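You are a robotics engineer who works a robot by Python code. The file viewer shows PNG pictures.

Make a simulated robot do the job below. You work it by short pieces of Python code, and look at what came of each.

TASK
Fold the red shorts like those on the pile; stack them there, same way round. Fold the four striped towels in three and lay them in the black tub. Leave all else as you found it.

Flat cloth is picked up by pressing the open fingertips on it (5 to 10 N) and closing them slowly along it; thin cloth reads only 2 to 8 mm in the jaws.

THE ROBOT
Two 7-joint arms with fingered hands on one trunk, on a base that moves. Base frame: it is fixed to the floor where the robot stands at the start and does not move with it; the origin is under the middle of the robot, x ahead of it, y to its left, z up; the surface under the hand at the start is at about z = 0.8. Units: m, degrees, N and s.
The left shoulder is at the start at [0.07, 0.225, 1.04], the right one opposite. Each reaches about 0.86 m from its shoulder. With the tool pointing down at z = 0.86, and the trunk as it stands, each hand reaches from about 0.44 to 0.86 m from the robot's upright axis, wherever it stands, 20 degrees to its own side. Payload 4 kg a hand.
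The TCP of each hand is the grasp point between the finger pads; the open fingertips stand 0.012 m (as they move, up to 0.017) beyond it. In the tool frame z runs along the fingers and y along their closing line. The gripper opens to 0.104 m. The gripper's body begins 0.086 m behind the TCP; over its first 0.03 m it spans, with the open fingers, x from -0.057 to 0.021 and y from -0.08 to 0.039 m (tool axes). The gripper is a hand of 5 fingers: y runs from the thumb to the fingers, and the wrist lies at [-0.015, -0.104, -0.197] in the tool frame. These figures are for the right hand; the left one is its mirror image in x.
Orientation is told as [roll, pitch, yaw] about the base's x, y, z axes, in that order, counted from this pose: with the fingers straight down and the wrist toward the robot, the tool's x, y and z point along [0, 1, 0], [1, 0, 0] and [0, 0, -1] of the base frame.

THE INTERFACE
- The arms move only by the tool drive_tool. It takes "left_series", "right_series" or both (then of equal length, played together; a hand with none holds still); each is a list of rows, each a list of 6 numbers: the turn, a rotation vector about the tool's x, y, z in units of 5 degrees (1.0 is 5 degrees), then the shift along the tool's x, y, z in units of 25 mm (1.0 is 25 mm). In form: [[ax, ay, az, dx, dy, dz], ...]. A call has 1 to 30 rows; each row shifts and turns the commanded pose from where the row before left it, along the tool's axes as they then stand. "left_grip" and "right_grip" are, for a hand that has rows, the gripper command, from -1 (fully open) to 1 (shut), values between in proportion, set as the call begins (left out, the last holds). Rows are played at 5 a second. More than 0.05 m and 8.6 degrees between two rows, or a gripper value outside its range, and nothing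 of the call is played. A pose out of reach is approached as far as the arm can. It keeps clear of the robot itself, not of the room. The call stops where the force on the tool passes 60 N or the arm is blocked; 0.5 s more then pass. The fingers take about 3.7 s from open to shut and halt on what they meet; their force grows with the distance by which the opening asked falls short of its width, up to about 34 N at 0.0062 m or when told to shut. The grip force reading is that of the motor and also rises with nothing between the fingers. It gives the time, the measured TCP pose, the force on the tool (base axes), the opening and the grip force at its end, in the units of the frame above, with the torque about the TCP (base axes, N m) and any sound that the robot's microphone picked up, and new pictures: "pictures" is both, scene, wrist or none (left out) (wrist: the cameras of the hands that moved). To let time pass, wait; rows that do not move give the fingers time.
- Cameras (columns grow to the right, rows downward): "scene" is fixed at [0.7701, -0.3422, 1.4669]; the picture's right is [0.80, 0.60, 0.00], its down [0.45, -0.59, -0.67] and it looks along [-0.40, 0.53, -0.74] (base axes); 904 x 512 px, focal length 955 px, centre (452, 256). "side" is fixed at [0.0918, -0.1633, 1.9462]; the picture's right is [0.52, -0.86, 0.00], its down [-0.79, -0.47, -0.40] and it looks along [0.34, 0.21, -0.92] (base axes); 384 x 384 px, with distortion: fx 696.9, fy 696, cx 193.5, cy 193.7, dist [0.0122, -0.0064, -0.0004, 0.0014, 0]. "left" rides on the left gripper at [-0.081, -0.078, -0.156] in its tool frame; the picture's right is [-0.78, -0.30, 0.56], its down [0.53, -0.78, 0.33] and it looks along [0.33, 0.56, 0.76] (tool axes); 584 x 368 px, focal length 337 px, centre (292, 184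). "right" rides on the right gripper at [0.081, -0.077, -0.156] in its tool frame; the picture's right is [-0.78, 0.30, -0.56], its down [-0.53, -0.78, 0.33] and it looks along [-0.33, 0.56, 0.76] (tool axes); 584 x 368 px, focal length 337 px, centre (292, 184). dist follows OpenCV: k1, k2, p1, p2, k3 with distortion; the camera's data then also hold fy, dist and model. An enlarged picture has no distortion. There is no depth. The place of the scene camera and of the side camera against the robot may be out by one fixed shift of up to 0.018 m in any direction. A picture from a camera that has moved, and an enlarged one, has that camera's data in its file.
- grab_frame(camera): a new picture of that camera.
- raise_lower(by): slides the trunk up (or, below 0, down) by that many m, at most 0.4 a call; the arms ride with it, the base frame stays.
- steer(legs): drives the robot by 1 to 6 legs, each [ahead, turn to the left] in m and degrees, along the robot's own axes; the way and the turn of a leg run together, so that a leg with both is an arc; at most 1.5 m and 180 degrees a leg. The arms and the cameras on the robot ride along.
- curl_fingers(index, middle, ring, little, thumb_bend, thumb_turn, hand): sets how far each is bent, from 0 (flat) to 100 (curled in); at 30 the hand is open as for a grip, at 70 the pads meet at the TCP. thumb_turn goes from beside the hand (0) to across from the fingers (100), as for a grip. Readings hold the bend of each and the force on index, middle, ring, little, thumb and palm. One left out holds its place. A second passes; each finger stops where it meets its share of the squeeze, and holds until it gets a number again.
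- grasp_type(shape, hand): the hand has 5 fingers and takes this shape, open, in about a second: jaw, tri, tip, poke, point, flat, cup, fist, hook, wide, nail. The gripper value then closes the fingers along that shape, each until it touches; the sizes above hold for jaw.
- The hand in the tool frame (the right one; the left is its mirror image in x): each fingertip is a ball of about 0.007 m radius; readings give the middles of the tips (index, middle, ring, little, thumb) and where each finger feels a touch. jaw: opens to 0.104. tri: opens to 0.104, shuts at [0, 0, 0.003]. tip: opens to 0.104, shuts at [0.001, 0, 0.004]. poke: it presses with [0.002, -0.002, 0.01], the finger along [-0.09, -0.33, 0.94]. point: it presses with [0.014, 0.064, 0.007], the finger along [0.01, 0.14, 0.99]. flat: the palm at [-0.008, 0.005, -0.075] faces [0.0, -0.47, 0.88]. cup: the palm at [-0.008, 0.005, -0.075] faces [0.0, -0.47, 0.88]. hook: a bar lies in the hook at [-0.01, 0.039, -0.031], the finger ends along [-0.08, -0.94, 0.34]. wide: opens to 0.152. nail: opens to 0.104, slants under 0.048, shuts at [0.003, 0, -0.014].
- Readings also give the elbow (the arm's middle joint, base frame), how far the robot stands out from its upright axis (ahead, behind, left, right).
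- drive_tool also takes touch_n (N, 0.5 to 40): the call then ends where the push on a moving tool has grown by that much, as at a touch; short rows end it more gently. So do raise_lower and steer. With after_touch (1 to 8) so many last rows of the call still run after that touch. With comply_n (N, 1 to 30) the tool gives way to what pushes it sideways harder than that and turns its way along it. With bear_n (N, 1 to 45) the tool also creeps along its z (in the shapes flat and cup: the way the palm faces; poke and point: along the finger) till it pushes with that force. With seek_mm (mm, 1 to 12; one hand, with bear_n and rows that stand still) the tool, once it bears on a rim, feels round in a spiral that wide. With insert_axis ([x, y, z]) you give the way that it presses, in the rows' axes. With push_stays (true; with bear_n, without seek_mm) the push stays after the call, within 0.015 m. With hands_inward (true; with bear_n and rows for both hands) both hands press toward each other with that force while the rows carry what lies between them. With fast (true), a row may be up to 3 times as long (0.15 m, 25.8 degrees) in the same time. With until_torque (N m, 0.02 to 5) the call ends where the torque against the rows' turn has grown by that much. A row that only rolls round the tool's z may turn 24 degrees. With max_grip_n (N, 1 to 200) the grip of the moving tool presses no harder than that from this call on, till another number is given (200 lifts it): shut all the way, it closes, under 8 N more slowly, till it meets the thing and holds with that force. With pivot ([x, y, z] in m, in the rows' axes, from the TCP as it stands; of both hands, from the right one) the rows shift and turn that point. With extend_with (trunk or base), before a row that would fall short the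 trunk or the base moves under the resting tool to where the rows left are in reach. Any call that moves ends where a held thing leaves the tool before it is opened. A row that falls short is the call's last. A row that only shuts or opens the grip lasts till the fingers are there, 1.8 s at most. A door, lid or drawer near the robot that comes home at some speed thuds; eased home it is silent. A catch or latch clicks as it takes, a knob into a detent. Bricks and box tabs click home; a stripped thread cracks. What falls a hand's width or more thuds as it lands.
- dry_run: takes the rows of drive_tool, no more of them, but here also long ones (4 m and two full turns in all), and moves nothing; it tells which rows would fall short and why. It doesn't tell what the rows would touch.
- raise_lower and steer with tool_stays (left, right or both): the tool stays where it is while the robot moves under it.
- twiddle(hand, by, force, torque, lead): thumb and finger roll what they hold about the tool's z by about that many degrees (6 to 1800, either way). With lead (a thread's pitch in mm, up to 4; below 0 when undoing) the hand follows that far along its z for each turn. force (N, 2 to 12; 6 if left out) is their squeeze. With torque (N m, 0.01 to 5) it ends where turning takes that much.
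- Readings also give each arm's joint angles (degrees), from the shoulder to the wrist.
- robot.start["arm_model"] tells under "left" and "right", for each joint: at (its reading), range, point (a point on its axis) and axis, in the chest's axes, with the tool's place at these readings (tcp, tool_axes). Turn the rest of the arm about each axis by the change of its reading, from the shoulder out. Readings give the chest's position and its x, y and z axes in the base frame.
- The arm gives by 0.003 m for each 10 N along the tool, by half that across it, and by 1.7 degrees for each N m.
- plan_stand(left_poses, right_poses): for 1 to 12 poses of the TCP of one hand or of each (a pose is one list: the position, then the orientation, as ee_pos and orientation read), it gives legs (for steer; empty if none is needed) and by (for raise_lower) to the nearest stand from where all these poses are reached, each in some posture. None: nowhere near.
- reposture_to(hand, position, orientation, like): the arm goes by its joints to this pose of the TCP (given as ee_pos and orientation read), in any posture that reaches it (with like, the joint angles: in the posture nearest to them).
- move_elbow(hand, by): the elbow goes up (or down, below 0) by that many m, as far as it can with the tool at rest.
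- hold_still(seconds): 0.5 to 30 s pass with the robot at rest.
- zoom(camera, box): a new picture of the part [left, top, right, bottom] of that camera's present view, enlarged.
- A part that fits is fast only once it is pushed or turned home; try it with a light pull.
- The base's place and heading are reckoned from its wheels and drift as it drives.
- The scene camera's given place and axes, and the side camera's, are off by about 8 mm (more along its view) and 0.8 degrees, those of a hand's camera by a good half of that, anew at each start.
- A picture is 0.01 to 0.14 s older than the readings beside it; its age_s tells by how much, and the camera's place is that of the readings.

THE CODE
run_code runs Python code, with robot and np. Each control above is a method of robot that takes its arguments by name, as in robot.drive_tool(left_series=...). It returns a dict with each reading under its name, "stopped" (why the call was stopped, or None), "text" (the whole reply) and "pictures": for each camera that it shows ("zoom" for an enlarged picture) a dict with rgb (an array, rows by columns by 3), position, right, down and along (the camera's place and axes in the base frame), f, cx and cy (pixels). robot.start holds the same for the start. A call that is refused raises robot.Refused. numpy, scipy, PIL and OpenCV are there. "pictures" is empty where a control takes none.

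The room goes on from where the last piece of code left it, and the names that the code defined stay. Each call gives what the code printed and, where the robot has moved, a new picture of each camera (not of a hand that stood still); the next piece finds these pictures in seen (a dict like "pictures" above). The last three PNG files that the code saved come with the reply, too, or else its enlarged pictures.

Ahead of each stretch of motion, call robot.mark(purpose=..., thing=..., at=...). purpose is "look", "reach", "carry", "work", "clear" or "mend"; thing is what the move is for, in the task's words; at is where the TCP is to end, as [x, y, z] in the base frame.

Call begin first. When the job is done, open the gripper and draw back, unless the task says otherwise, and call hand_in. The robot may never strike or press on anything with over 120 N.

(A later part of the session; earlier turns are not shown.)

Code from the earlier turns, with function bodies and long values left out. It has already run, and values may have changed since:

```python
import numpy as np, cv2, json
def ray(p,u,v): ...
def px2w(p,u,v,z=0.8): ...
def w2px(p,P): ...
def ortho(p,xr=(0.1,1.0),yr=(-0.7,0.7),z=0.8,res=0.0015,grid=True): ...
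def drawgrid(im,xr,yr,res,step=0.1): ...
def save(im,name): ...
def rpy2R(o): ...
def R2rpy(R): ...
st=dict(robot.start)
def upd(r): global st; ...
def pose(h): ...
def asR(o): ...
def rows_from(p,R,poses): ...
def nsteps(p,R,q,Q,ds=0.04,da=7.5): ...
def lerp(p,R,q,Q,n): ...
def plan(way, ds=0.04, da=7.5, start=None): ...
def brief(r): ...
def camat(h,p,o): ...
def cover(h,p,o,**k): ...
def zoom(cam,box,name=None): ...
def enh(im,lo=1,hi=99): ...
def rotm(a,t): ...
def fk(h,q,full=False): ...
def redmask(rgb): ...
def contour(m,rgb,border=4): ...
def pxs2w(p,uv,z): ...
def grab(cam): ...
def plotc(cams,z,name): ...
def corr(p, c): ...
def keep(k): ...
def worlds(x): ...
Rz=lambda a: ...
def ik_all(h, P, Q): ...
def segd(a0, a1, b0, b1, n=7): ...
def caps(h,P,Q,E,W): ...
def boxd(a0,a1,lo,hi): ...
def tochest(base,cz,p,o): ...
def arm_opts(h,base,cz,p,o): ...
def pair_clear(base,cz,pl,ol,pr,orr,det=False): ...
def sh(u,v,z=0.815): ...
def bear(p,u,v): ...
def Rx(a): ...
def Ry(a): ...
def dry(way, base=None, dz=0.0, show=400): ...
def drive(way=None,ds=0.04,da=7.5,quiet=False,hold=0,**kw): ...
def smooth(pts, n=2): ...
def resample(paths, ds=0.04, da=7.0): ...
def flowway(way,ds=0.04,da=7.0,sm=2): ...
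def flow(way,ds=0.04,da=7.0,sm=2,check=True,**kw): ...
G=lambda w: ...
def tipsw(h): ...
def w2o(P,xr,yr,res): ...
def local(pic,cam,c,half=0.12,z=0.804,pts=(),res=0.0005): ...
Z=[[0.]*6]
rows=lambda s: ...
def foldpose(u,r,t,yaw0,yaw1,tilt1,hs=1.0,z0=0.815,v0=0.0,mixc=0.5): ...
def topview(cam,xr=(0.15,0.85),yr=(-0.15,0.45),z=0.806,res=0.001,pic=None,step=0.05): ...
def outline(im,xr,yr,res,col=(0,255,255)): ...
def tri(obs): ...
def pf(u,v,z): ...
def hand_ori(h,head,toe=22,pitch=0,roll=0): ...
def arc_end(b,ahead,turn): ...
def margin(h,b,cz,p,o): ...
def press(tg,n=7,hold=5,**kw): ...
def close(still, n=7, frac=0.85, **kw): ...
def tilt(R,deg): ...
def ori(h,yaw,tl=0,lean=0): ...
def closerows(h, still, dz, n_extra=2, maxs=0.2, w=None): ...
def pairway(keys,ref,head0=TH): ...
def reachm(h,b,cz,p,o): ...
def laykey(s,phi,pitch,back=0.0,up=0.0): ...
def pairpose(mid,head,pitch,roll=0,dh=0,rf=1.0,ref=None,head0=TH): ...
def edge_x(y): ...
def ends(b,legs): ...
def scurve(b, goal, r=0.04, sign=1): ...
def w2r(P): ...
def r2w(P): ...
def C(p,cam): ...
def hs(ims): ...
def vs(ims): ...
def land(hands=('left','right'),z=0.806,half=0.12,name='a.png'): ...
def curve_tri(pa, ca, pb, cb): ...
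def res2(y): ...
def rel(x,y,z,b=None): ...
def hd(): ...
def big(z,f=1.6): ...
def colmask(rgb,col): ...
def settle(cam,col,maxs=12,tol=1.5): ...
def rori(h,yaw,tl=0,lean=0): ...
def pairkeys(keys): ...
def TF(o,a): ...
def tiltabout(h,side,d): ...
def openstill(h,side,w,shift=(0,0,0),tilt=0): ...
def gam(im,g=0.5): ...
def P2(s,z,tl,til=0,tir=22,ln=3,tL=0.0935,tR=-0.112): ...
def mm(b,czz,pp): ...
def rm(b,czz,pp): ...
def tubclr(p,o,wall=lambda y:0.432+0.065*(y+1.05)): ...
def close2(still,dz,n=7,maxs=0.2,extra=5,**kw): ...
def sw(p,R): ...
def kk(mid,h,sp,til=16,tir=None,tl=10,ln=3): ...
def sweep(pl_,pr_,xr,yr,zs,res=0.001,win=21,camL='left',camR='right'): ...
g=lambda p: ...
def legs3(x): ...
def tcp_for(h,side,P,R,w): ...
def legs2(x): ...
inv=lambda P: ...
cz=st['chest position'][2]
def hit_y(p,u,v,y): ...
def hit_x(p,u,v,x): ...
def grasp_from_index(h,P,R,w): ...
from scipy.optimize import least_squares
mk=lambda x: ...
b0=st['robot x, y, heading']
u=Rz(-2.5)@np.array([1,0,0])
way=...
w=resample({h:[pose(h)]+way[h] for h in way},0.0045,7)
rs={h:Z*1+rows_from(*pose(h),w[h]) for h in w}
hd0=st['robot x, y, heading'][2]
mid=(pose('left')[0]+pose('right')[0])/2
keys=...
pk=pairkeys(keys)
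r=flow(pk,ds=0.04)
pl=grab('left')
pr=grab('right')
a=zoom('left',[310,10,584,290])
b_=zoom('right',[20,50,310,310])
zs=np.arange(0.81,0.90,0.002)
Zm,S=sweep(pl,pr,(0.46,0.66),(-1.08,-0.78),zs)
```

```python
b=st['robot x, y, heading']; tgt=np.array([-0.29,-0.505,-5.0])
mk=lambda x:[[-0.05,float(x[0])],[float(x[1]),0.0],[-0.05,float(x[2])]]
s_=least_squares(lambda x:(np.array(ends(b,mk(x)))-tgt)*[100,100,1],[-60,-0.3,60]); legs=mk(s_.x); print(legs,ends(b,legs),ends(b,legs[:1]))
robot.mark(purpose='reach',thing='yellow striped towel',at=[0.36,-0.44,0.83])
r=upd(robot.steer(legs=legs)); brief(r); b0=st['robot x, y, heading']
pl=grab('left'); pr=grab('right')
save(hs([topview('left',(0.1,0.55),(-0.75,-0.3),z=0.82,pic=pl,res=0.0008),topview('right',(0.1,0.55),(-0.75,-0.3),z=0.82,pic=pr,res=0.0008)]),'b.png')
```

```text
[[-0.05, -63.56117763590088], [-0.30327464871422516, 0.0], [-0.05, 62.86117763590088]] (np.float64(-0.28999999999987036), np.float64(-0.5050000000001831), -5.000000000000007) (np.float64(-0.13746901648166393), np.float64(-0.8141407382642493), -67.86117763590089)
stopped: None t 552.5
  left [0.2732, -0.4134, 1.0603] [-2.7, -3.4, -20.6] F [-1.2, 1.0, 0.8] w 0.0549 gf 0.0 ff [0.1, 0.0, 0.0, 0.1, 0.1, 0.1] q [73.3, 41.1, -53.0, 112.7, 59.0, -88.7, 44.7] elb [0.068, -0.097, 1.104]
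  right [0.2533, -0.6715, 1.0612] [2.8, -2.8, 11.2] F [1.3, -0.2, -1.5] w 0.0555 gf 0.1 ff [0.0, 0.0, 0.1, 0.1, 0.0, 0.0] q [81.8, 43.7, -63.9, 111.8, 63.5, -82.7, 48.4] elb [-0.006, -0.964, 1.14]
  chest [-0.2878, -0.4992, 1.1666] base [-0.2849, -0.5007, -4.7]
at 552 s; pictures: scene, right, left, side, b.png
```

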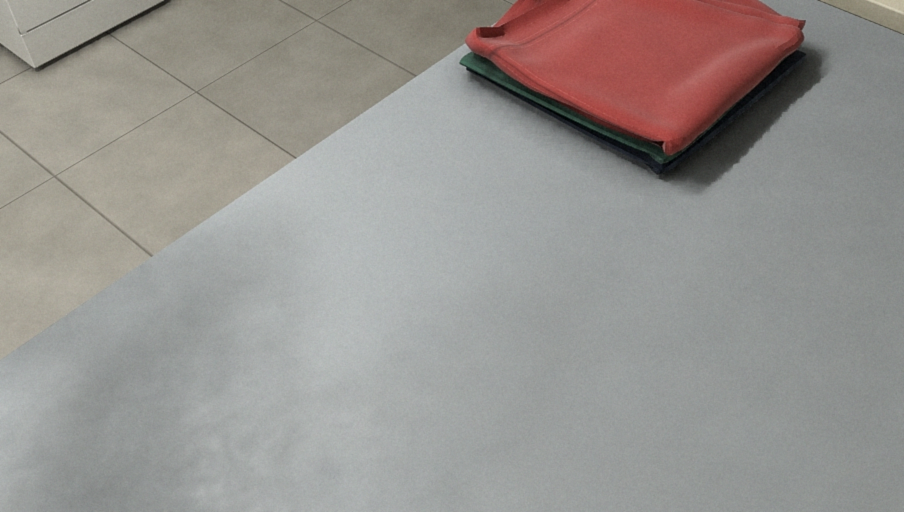

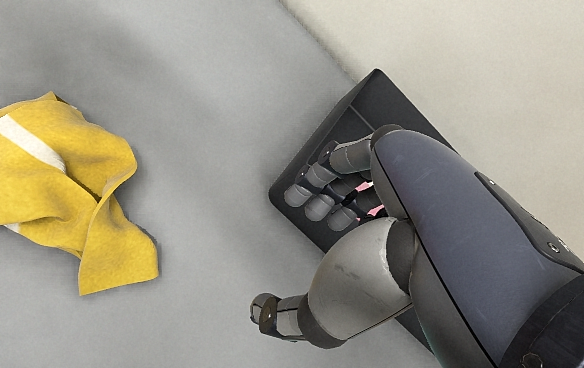

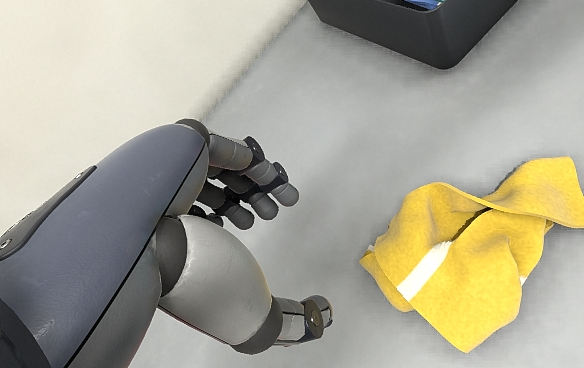

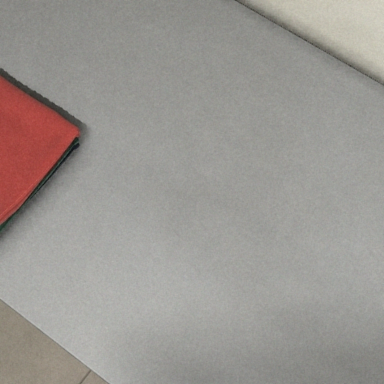

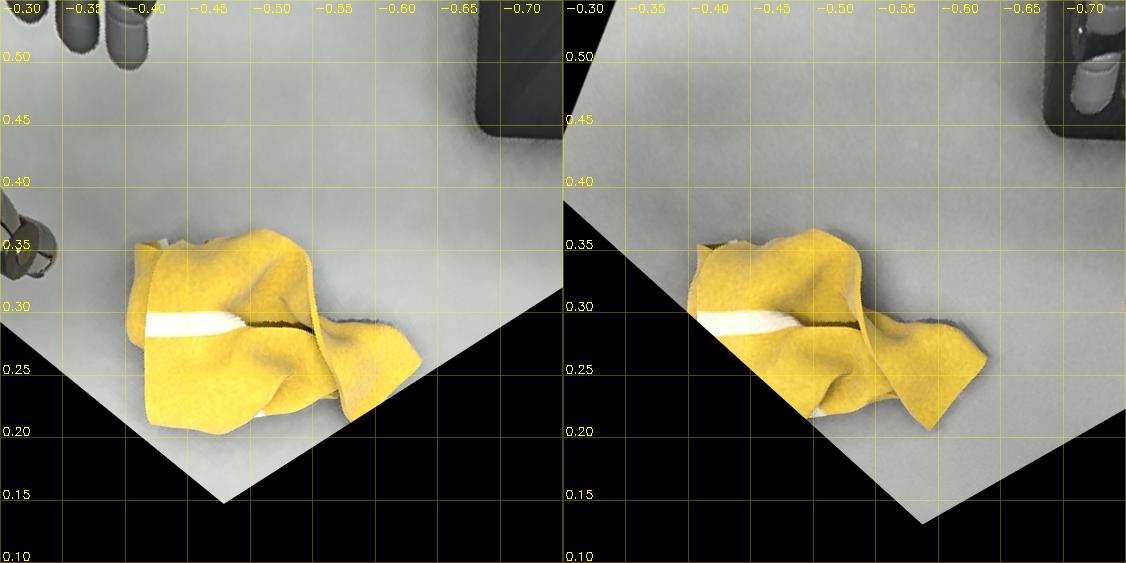

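```python
a=zoom('left',[345,140,584,365]); b_=zoom('right',[0,80,200,305])
save(big(a,2),'a.png'); save(big(b_,2),'b.png')
zs=np.arange(0.80,0.88,0.002)
Zm,S=sweep(pl,pr,(0.19,0.38),(-0.65,-0.39),zs,win=15)
im=cv2.applyColorMap(((Zm-0.8)/0.08*255).astype(np.uint8),cv2.COLORMAP_JET)[...,::-1].copy(); im[S<0.6]=0
im=cv2.resize(im,None,fx=2.5,fy=2.5,interpolation=cv2.INTER_NEAREST)
save(hs([drawgrid(im,(0.19,0.38),(-0.65,-0.39),0.0004,0.05),topview('left',(0.19,0.38),(-0.65,-0.39),z=0.83,pic=a,res=0.0004)]),'c.png')
```

```text
at 552 s; pictures: a.png, b.png, c.png
```

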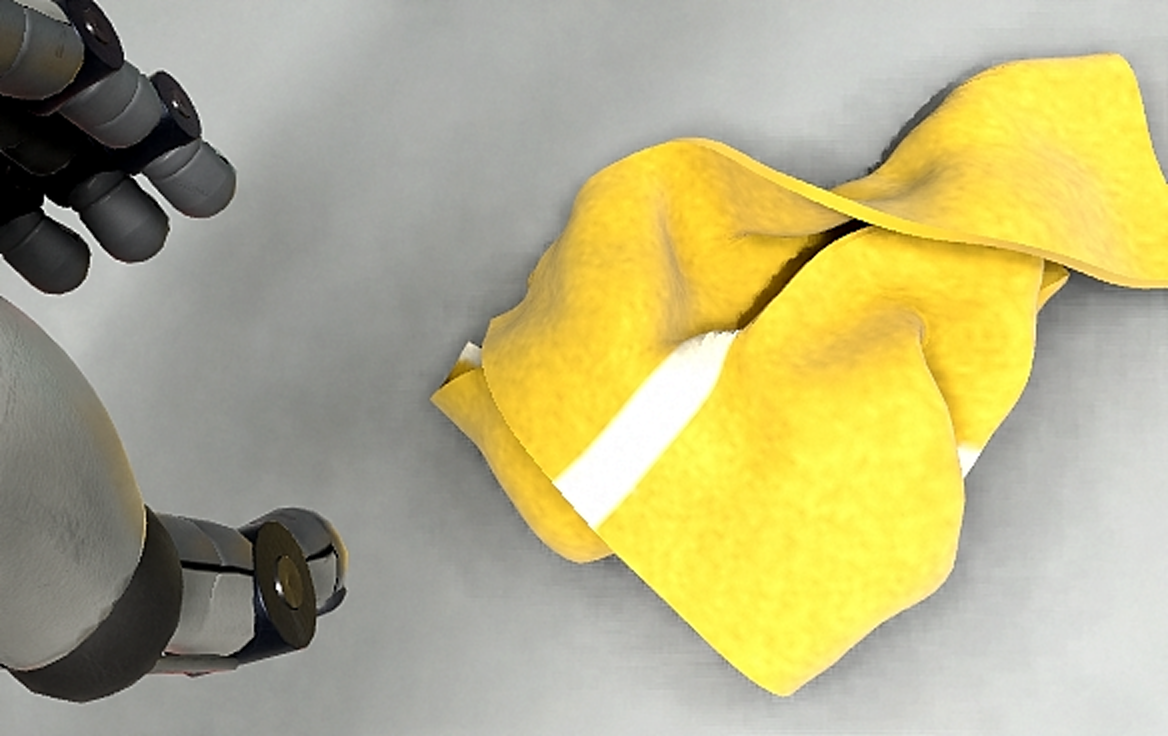

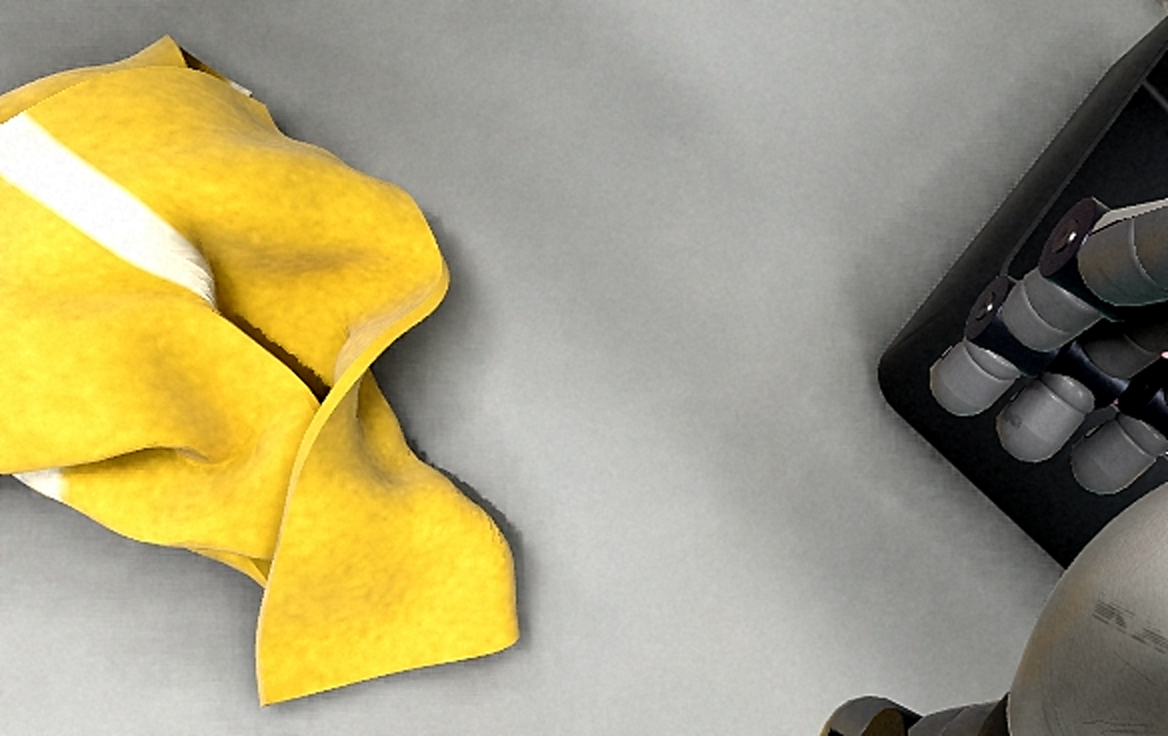

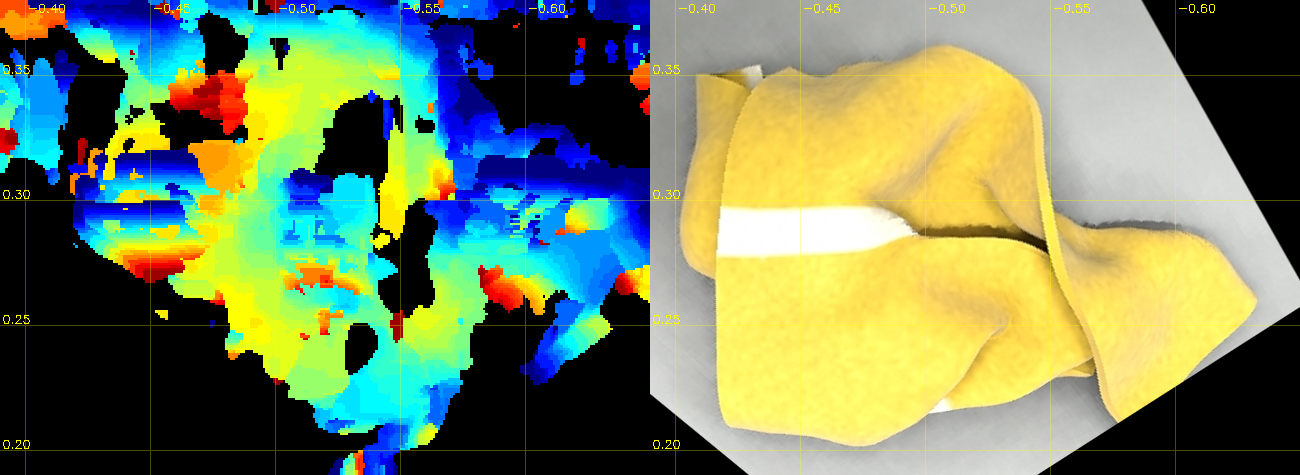

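```python
A=C(a,'left'); B=C(b_,'right')
F=dict(Y1=((492,317),(265,104)),hem=((470,342),(250,93)),lowfold=((431,398),(168,37)),stripeL=((553,483),(25,112)),stripeEnd=((738,331),(216,310)),foldR=((1122,56),(518,640)),wr=((922,325),(185,448)),peek=((1068,272),(265,587)),white2=((958,448),(62,470)))
for k,(p,q) in F.items():
    P,e=tri([(A,p[0]/2,p[1]/2),(B,q[0]/2,q[1]/2)]); print(k,np.round(P,3),e)
eL=np.array([(700,140),(740,158),(790,185),(850,210),(900,228),(970,238),(1040,253),(1100,275),(1165,285)])/2
eR=np.array([(447,270),(435,305),(400,328),(360,362),(325,410),(298,460),(283,530),(268,590),(257,650),(262,703)])/2
for P,e in curve_tri(A,eL,B,eR): print('edge',np.round(P,3),e)
eL=np.array([(484,370),(500,410),(525,450),(553,483)])/2; eR=np.array([(250,95),(215,75),(175,66),(120,68),(70,86),(25,112),(0,122)])/2
for P,e in curve_tri(A,eL,B,eR): print('long',np.round(P,3),e)
for z in (0.81,0.82,0.83,0.84): print(z,np.round(px2w(B,131,352,z),3))
```

```text
Y1 [ 0.357 -0.446  0.822] [0.0, 0.0]
hem [ 0.365 -0.433  0.806] [0.1, 0.1]
lowfold [ 0.355 -0.408  0.819] [0.1, 0.2]
stripeL [ 0.293 -0.419  0.842] [0.6, 0.6]
stripeEnd [ 0.286 -0.497  0.83 ] [0.2, 0.3]
foldR [ 0.264 -0.64   0.815] [3.2, 2.7]
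wr [ 0.244 -0.528  0.846] [1.5, 1.5]
peek [ 0.232 -0.569  0.822] [0.4, 0.4]
white2 [ 0.222 -0.507  0.831] [2.7, 2.7]
edge [ 0.334 -0.54   0.843] [0.1, 0.1]
edge [ 0.319 -0.542  0.844] [0.1, 0.0]
edge [ 0.299 -0.542  0.848] [0.1, 0.1]
edge [ 0.281 -0.545  0.848] [0.0, 0.0]
edge [ 0.267 -0.549  0.845] [0.2, 0.2]
edge [ 0.252 -0.557  0.845] [0.3, 0.2]
edge [ 0.238 -0.566  0.835] [0.1, 0.2]
edge [ 0.226 -0.574  0.818] [0.2, 0.1]
edge [ 0.214 -0.585  0.806] [0.0, 0.0]
long [ 0.334 -0.431  0.847] [0.1, 0.2]
long [ 0.319 -0.425  0.85 ] [0.1, 0.2]
long [ 0.305 -0.421  0.846] [0.1, 0.2]
long [ 0.293 -0.419  0.842] [0.0, 0.1]
0.81 [ 0.207 -0.593  0.81 ]
0.82 [ 0.206 -0.593  0.82 ]
0.83 [ 0.205 -0.594  0.83 ]
0.84 [ 0.203 -0.594  0.84 ]
at 552 s; pictures: none, as the robot has not moved
```

```python
z1=zoom('left',[350,205,425,290]); z2=zoom('right',[20,85,100,135]); z3=zoom('right',[60,215,175,300]); z4=zoom('left',[490,150,584,240])
save(vs([hs([big(z1,1.2),big(z2,1.2)]),hs([big(z4,1.2),big(z3,1.2)])]),'a.png')
```

```text
at 552 s; pictures: a.png
```

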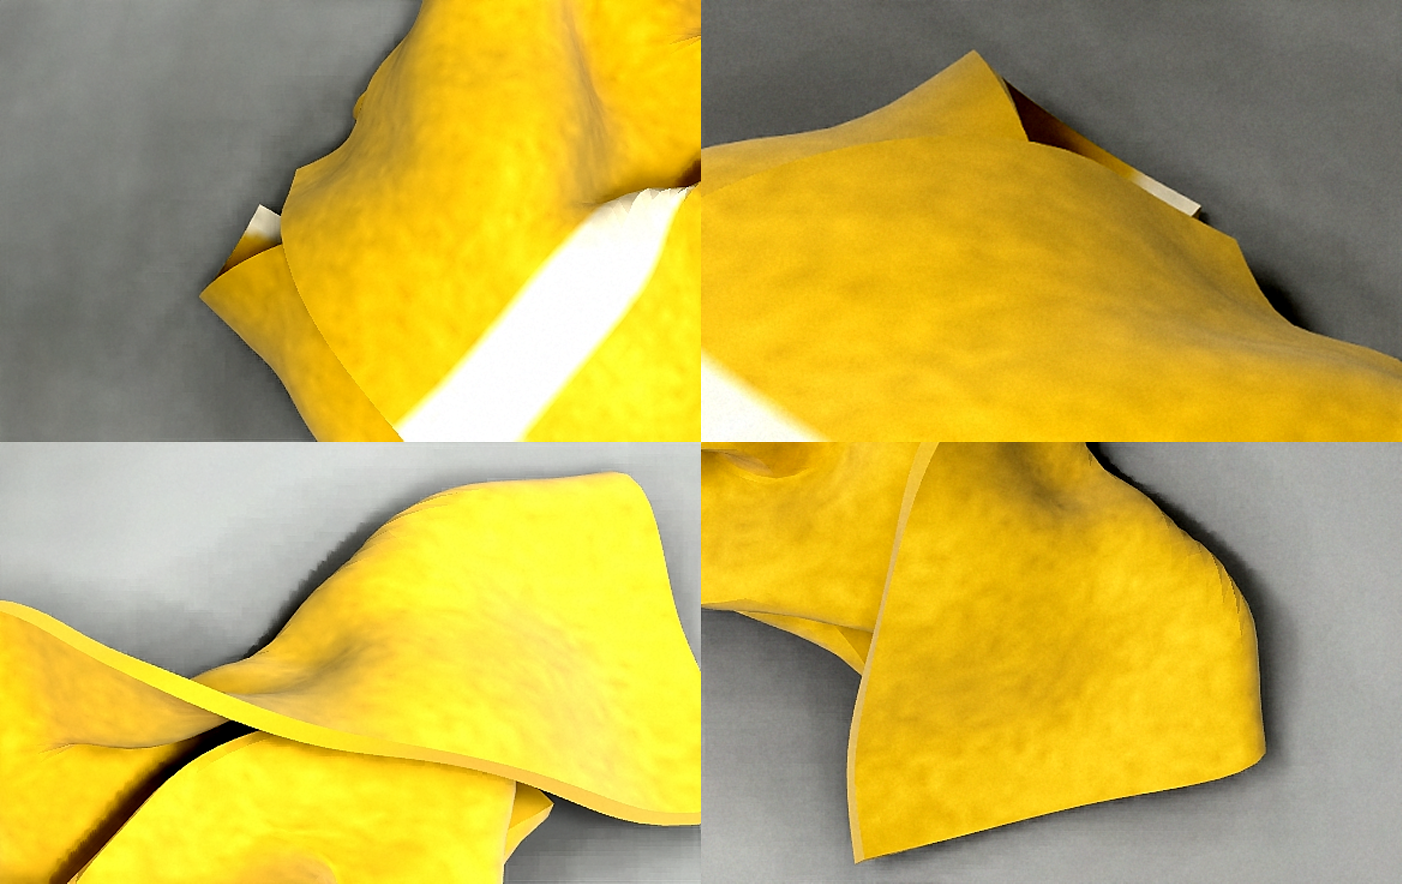

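```python
cz=st['chest position'][2]
w_=0.048
for yw in (-20,-30,-40):
    OR=ori('right',yw,-3,3)
    Fm=np.array([0.252,-0.598,0.811]); gr=Fm-OR@np.array([-0.0025,w_/2+0.007,0.004])
    for lp,lo in (((0.273,-0.413,1.06),ori('left',-20,-3,3)),((0.33,-0.38,0.96),ori('left',-20,0,3)),((0.35,-0.36,0.94),ori('left',-20,0,3))):
        print(yw,np.round(gr,3),round(pair_clear(b0,cz,np.array(lp),lo,gr,OR),3),round(pair_clear(b0,cz,np.array(lp),lo,gr+[0,0,0.05],OR),3))
    print(dry({'right':[(gr+[0,0,0.06],OR),(gr,OR)]}))
```

```text
-20 [ 0.223 -0.585  0.813] 0.1 0.077
-20 [ 0.223 -0.585  0.813] 0.1 0.076
-20 [ 0.223 -0.585  0.813] 0.1 0.085
every row is in reach
-30 [ 0.226 -0.58   0.813] 0.084 0.055
-30 [ 0.226 -0.58   0.813] 0.093 0.062
-30 [ 0.226 -0.58   0.813] 0.093 0.066
every row is in reach
-40 [ 0.23  -0.576  0.813] 0.069 0.035
-40 [ 0.23  -0.576  0.813] 0.083 0.052
-40 [ 0.23  -0.576  0.813] 0.086 0.051
every row is in reach
at 552 s; pictures: scene, side
```

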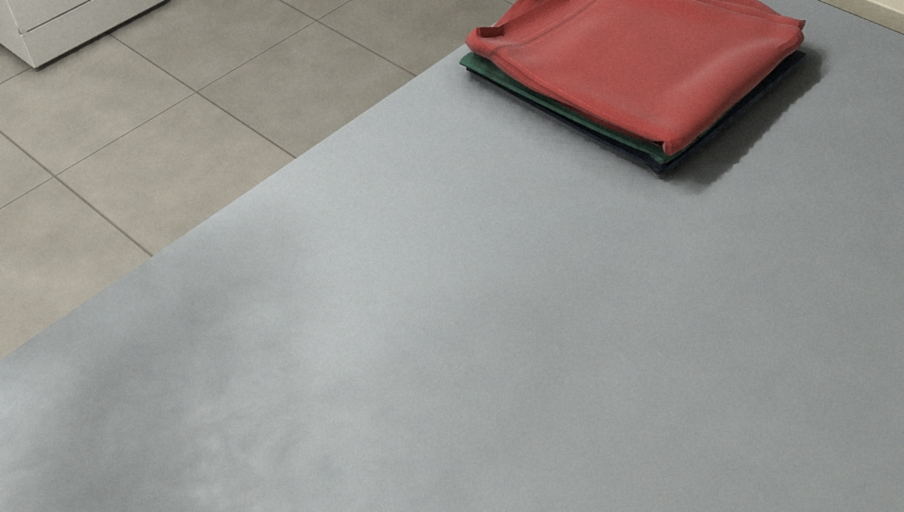

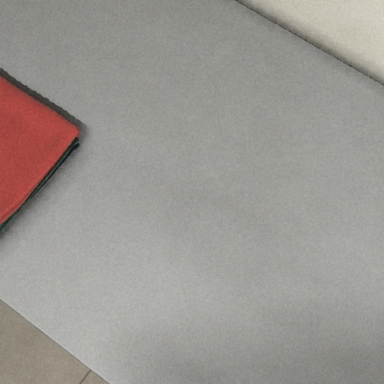

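```python
OR=ori('right',-35,-3,3); gr=Fm-OR@np.array([-0.0025,w_/2+0.007,0.004])
OL=ori('left',-20,0,3)
way={'right':[(np.array([0.235,-0.615,0.94]),ori('right',-20,-3,3)),(gr+[0,0,0.045],OR)],'left':[(np.array([0.30,-0.395,1.0]),ori('left',-20,-2,3)),(np.array([0.325,-0.385,0.955]),OL)]}
robot.mark(purpose='reach',thing='yellow striped towel, right corner',at=[float(x) for x in gr])
r=flow(way,ds=0.035,right_grip=G(w_),left_grip=G(0.06))
land(hands=('right',),z=0.81,half=0.09)
z3=zoom('right',[130,170,380,368]); z1=zoom('left',[330,100,584,330])
save(hs([big(z3,1.3),big(z1,1.3)]),'b.png')
```

```text
stopped: None t 555.1
  left [0.3254, -0.3852, 0.9546] [-2.9, 0.2, -20.2] F [-0.4, 0.3, 2.3] w 0.0604 gf 0.1 ff [0.0, 0.1, 0.0, 0.1, 0.1, 0.1] q [63.7, 42.0, -56.7, 100.9, 54.4, -75.6, 35.5] elb [0.051, -0.092, 1.063]
  right [0.2288, -0.5786, 0.8574] [2.9, -3.2, -35.1] F [1.1, -0.4, -1.6] w 0.0483 gf 0.1 ff [0.0, 0.0, 0.0, 0.0, 0.0, 0.1] q [64.4, 17.6, -83.0, 104.3, 26.9, -107.1, 107.7] elb [0.045, -0.834, 1.03]
  chest [-0.288, -0.499, 1.1664] base [-0.2849, -0.5007, -4.8]
at 555 s; pictures: scene, right, left, side, a.png, b.png
```

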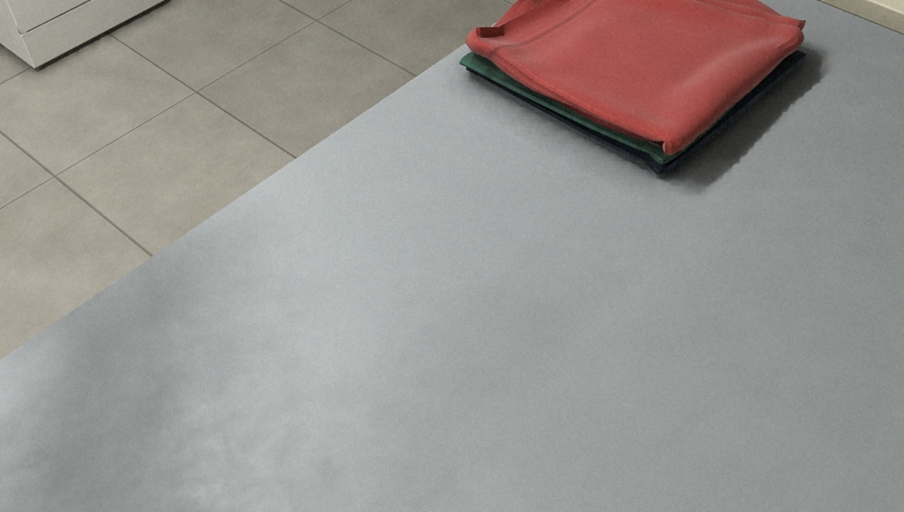

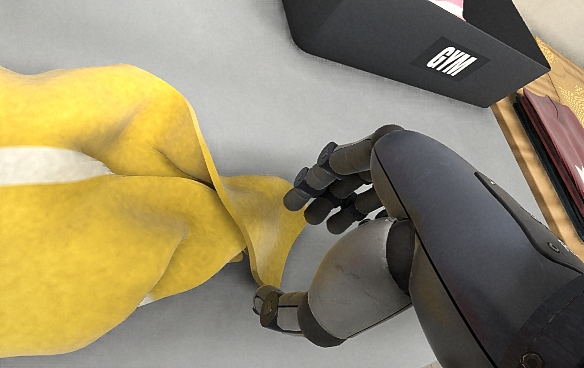

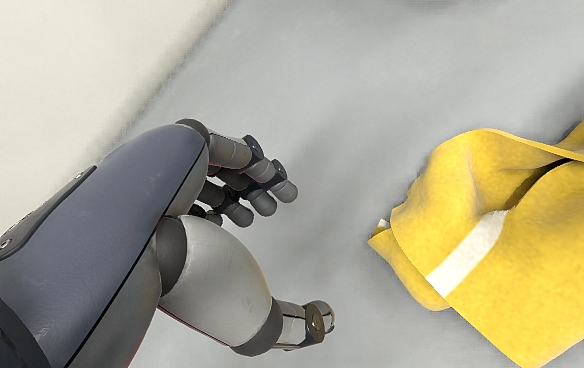

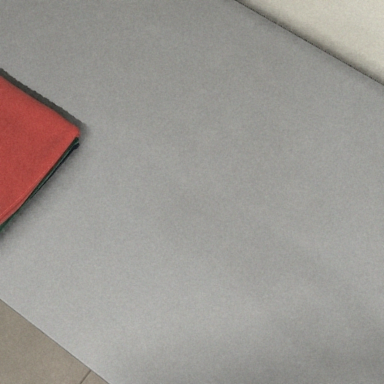

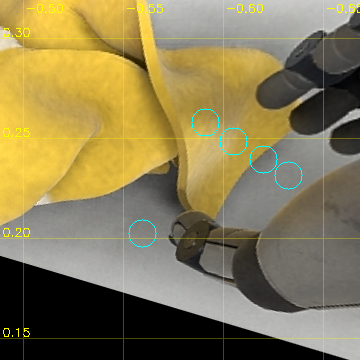

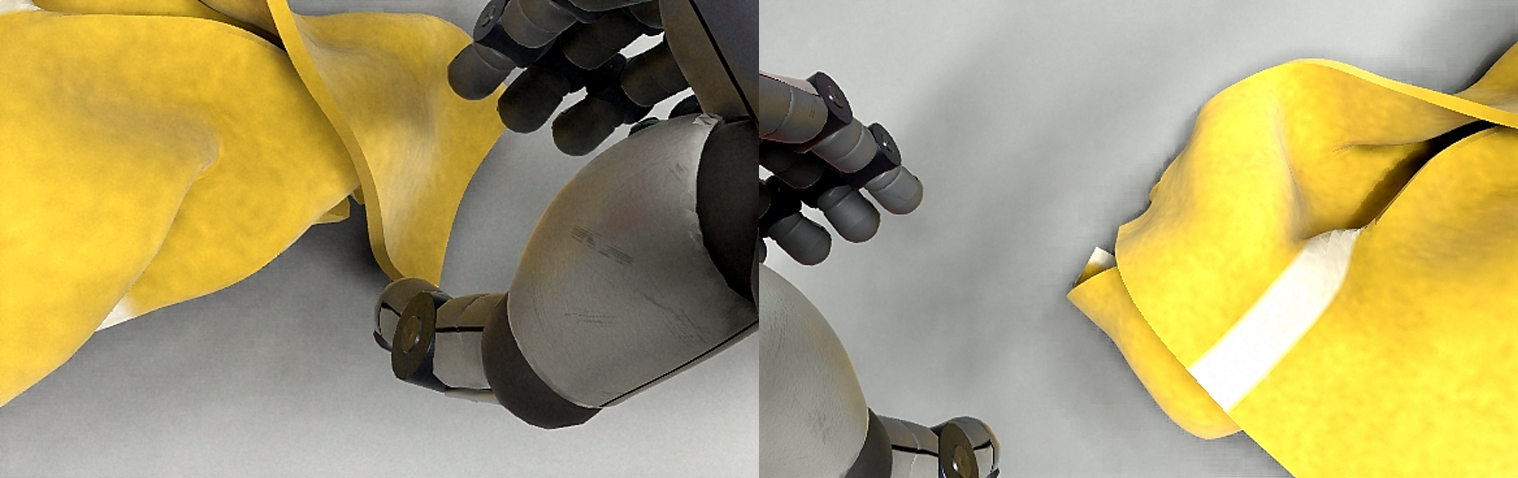

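```python
OR=ori('right',-36,-4,3); Fm=np.array([0.2505,-0.6005,0.8125]); gr=Fm-OR@np.array([-0.0025,w_/2+0.007,0.004])
r=press({'right':(gr,OR)},n=7,hold=6)
print(np.round(tipsw('right'),4).tolist())
z3=zoom('right',[150,150,380,350]); save(big(z3,1.5),'b.png')
```

```text
stopped: None t 557.5
  left [0.3247, -0.3846, 0.955] [-2.9, 0.1, -20.2] F [-0.1, 1.2, 1.1] w 0.0604 gf 0.0 ff [0.0, 0.0, 0.0, 0.0, 0.0, 0.0] q [63.7, 42.0, -56.7, 100.8, 54.4, -75.6, 35.4] elb [0.051, -0.092, 1.063]
  right [0.2278, -0.5788, 0.8151] [3.7, -4.6, -35.9] F [1.7, 1.5, 9.0] w 0.0481 gf 0.0 ff [0.1, 0.1, 0.1, 0.1, 0.1, 0.1] q [60.0, 17.3, -85.6, 101.4, 20.9, -103.4, 109.8] elb [0.034, -0.831, 1.007]
  chest [-0.2893, -0.4987, 1.1664] base [-0.2849, -0.5007, -4.8]
[[0.2565, -0.5919, 0.8142], [0.2468, -0.6054, 0.8136], [0.2377, -0.6203, 0.8147], [0.2294, -0.6329, 0.827], [0.202, -0.5594, 0.8088]]
at 558 s; pictures: scene, right, side, b.png
```

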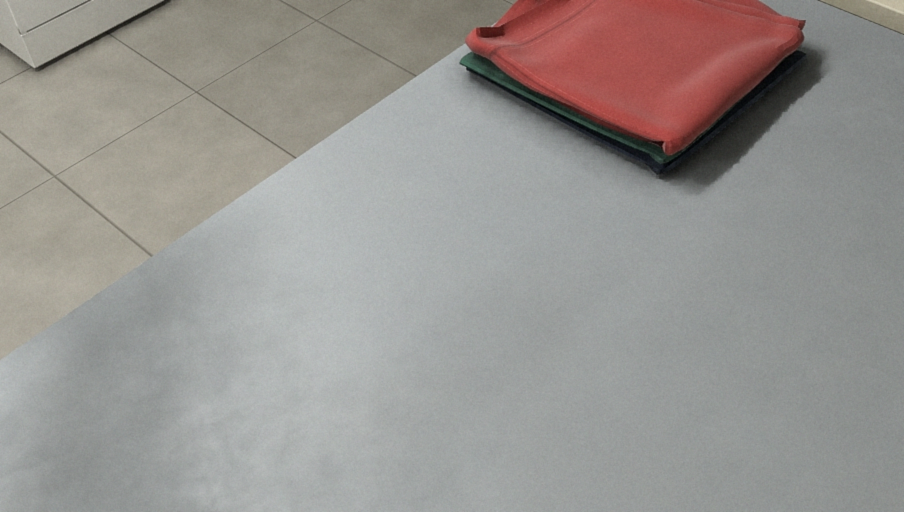

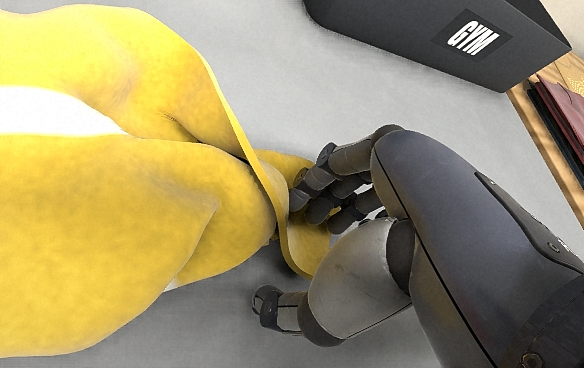

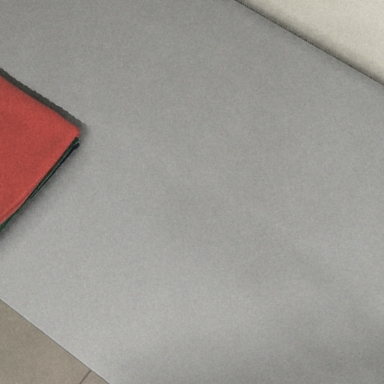

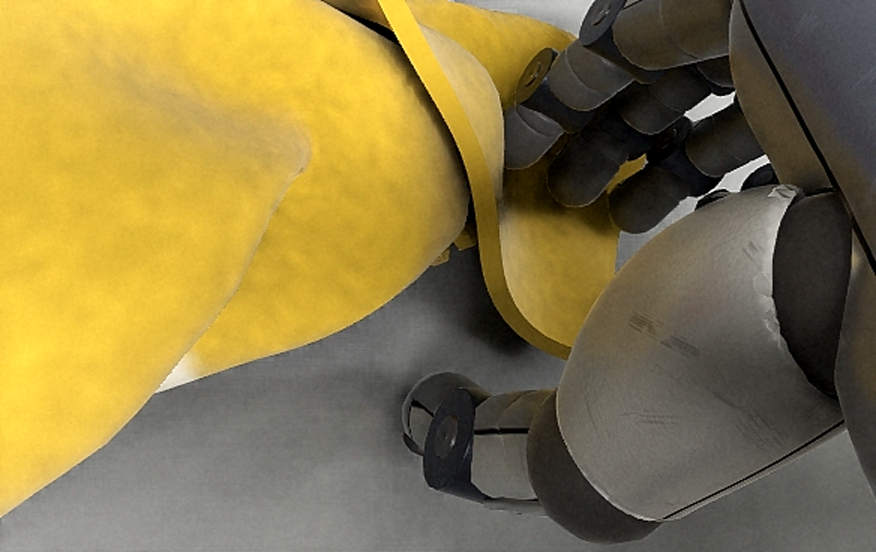

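```python
r=close2({'right':'fingers'},0.005,n=5,maxs=0.2,max_grip_n=15)
print(np.round(tipsw('right'),4).tolist())
z3=zoom('right',[150,150,380,350]); save(big(z3,1.5),'b.png')
```

```text
stopped: None t 560.3
  left [0.3253, -0.3848, 0.9545] [-2.9, 0.1, -20.2] F [-0.1, 1.2, 1.0] w 0.0604 gf 0.1 ff [0.0, 0.0, 0.0, 0.1, 0.1, 0.0] q [63.7, 42.0, -56.7, 100.8, 54.4, -75.6, 35.4] elb [0.051, -0.092, 1.063]
  right [0.2436, -0.5918, 0.8171] [3.5, -10.8, -36.3] F [2.2, 0.0, 5.7] w 0.0 gf 15.0 ff [0.1, 0.1, 0.0, 0.0, 0.1, 0.1] q [60.7, 17.2, -88.2, 100.3, 15.6, -104.0, 110.3] elb [0.036, -0.831, 1.01]
  chest [-0.2885, -0.499, 1.1664] base [-0.2849, -0.5007, -4.8]
[[0.2501, -0.5891, 0.8139], [0.2409, -0.602, 0.8113], [0.2278, -0.6142, 0.8147], [0.2181, -0.6253, 0.8271], [0.2362, -0.585, 0.8113]]
at 560 s; pictures: scene, right, side, b.png
```

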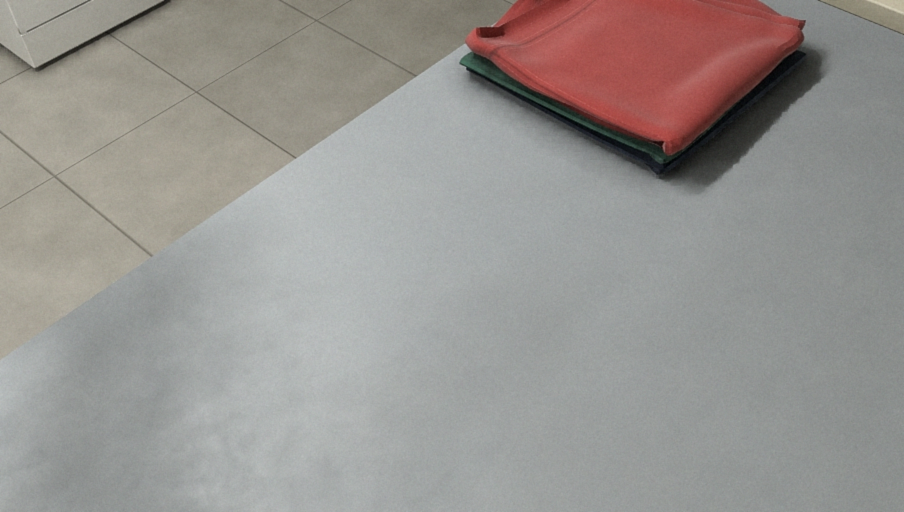

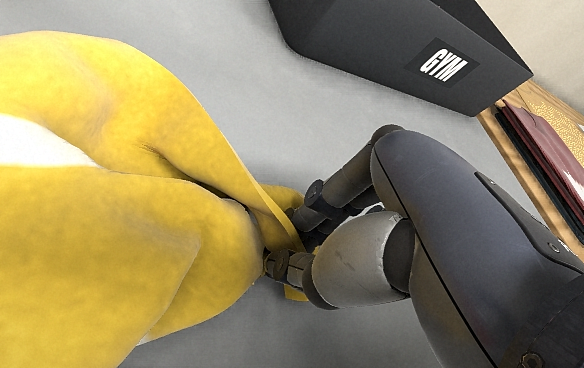

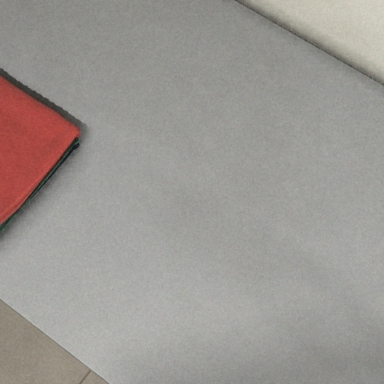

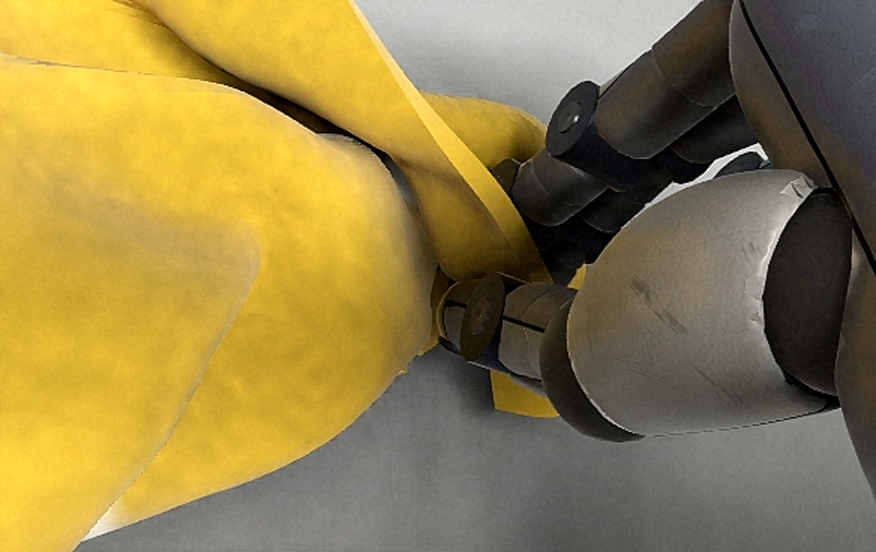

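```python
way={'right':[(np.array([0.25,-0.598,0.85]),ori('right',-30,-8,3)),(np.array([0.29,-0.625,0.885]),ori('right',-10,-4,3)),(np.array([0.335,-0.64,0.89]),ori('right',8,0,3))]}
robot.mark(purpose='work',thing='yellow striped towel, spread its short edge',at=[0.335,-0.64,0.89])
r=flow(way,ds=0.025)
pl=grab('left'); pr=grab('right')
z1=zoom('left',[330,60,584,330]); z3=zoom('right',[0,0,380,368])
save(hs([big(z1,1.3),big(z3,1.3)]),'b.png')
```

```text
stopped: None t 562.8
  left [0.3257, -0.385, 0.9544] [-2.9, 0.2, -20.2] F [0.4, 0.8, 0.9] w 0.0604 gf 0.2 ff [0.0, 0.0, 0.0, 0.0, 0.0, 0.0] q [63.8, 42.0, -56.6, 100.8, 54.5, -75.7, 35.4] elb [0.051, -0.092, 1.063]
  right [0.3344, -0.6409, 0.8873] [2.6, 0.2, 7.8] F [-0.5, 0.7, -0.1] w 0.0 gf 15.3 ff [0.0, 0.1, 0.0, 0.1, 0.0, 0.1] q [73.3, 32.1, -80.3, 89.9, 50.0, -63.3, 51.0] elb [0.028, -0.91, 1.086]
  chest [-0.2881, -0.4991, 1.1659] base [-0.2849, -0.5007, -4.8]
at 563 s; pictures: scene, right, side, b.png
```

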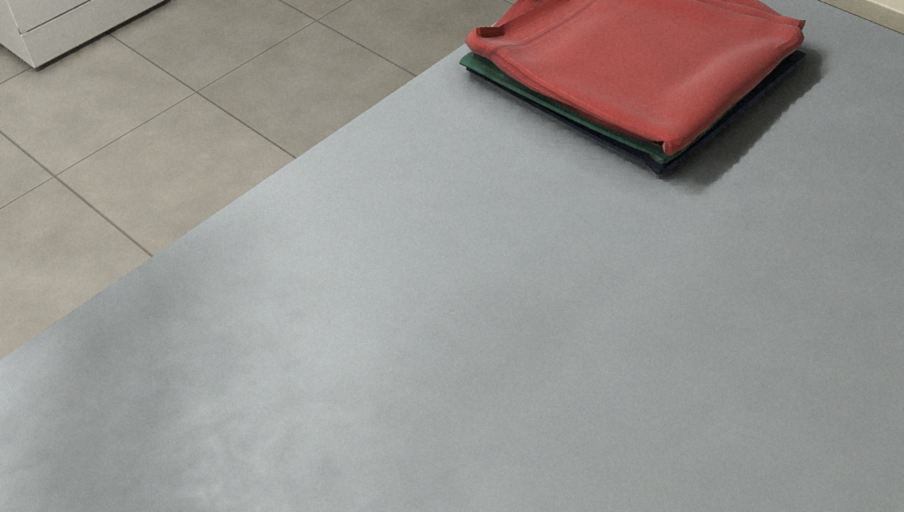

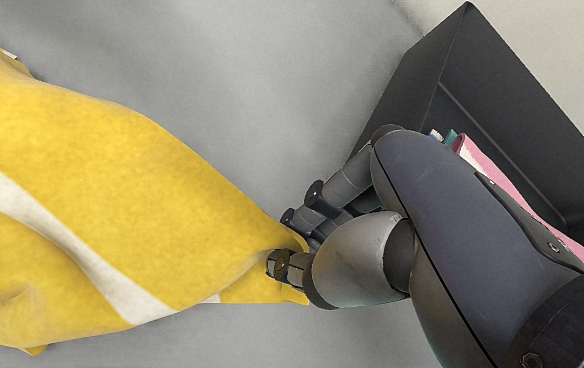

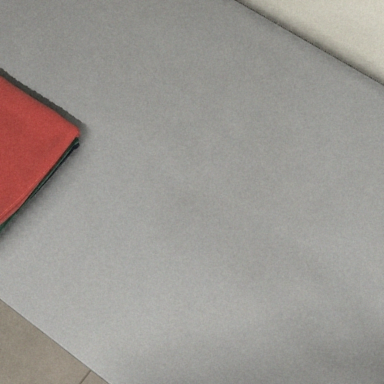

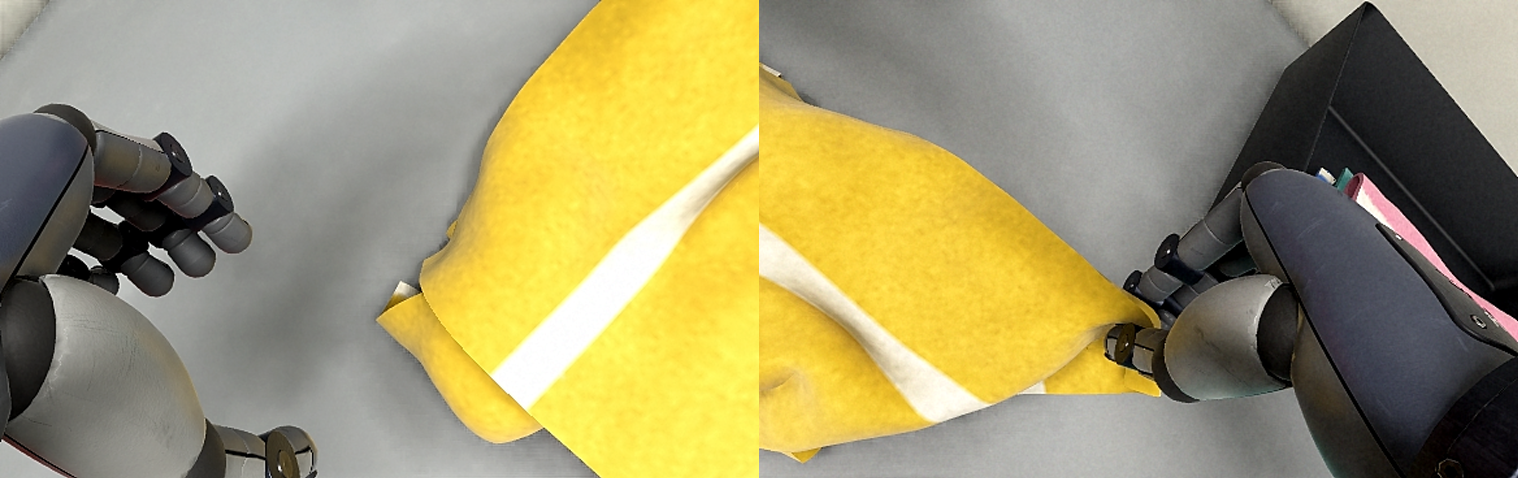

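```python
z1=zoom('left',[365,130,470,270]); z3=zoom('right',[0,35,160,150])
save(hs([big(z1,1.3),big(z3,1.3)]),'b.png')
zs=np.arange(0.80,0.90,0.002)
Zm,S=sweep(pl,pr,(0.22,0.40),(-0.65,-0.39),zs,win=19)
im=cv2.applyColorMap(((Zm-0.8)/0.10*255).astype(np.uint8),cv2.COLORMAP_JET)[...,::-1].copy(); im[S<0.6]=0
im=cv2.resize(im,None,fx=2.5,fy=2.5,interpolation=cv2.INTER_NEAREST)
save(hs([drawgrid(im,(0.22,0.40),(-0.65,-0.39),0.0004,0.05),topview('left',(0.22,0.40),(-0.65,-0.39),z=0.84,pic=pl,res=0.0004)]),'c.png')
print(np.round(Zm[20:110:10,40:170:10],3))
```

```text
[[0.806 0.804 0.804 0.854 0.852 0.834 0.834 0.8   0.866 0.806 0.844 0.844 0.844]
 [0.82  0.826 0.824 0.824 0.848 0.848 0.838 0.844 0.844 0.848 0.854 0.854 0.854]
 [0.826 0.84  0.846 0.848 0.854 0.854 0.846 0.846 0.846 0.85  0.856 0.858 0.86 ]
 [0.8   0.8   0.8   0.872 0.836 0.84  0.846 0.846 0.85  0.854 0.858 0.86  0.862]
 [0.8   0.8   0.818 0.82  0.838 0.846 0.848 0.852 0.856 0.856 0.854 0.86  0.862]
 [0.8   0.8   0.8   0.82  0.848 0.858 0.856 0.856 0.856 0.854 0.852 0.854 0.86 ]
 [0.8   0.8   0.8   0.8   0.828 0.862 0.858 0.856 0.852 0.85  0.848 0.854 0.856]
 [0.8   0.8   0.8   0.8   0.8   0.826 0.842 0.856 0.81  0.812 0.842 0.844 0.848]
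 [0.8   0.8   0.8   0.8   0.8   0.8   0.836 0.8   0.816 0.838 0.84  0.84  0.84 ]]
at 563 s; pictures: b.png, c.png
```

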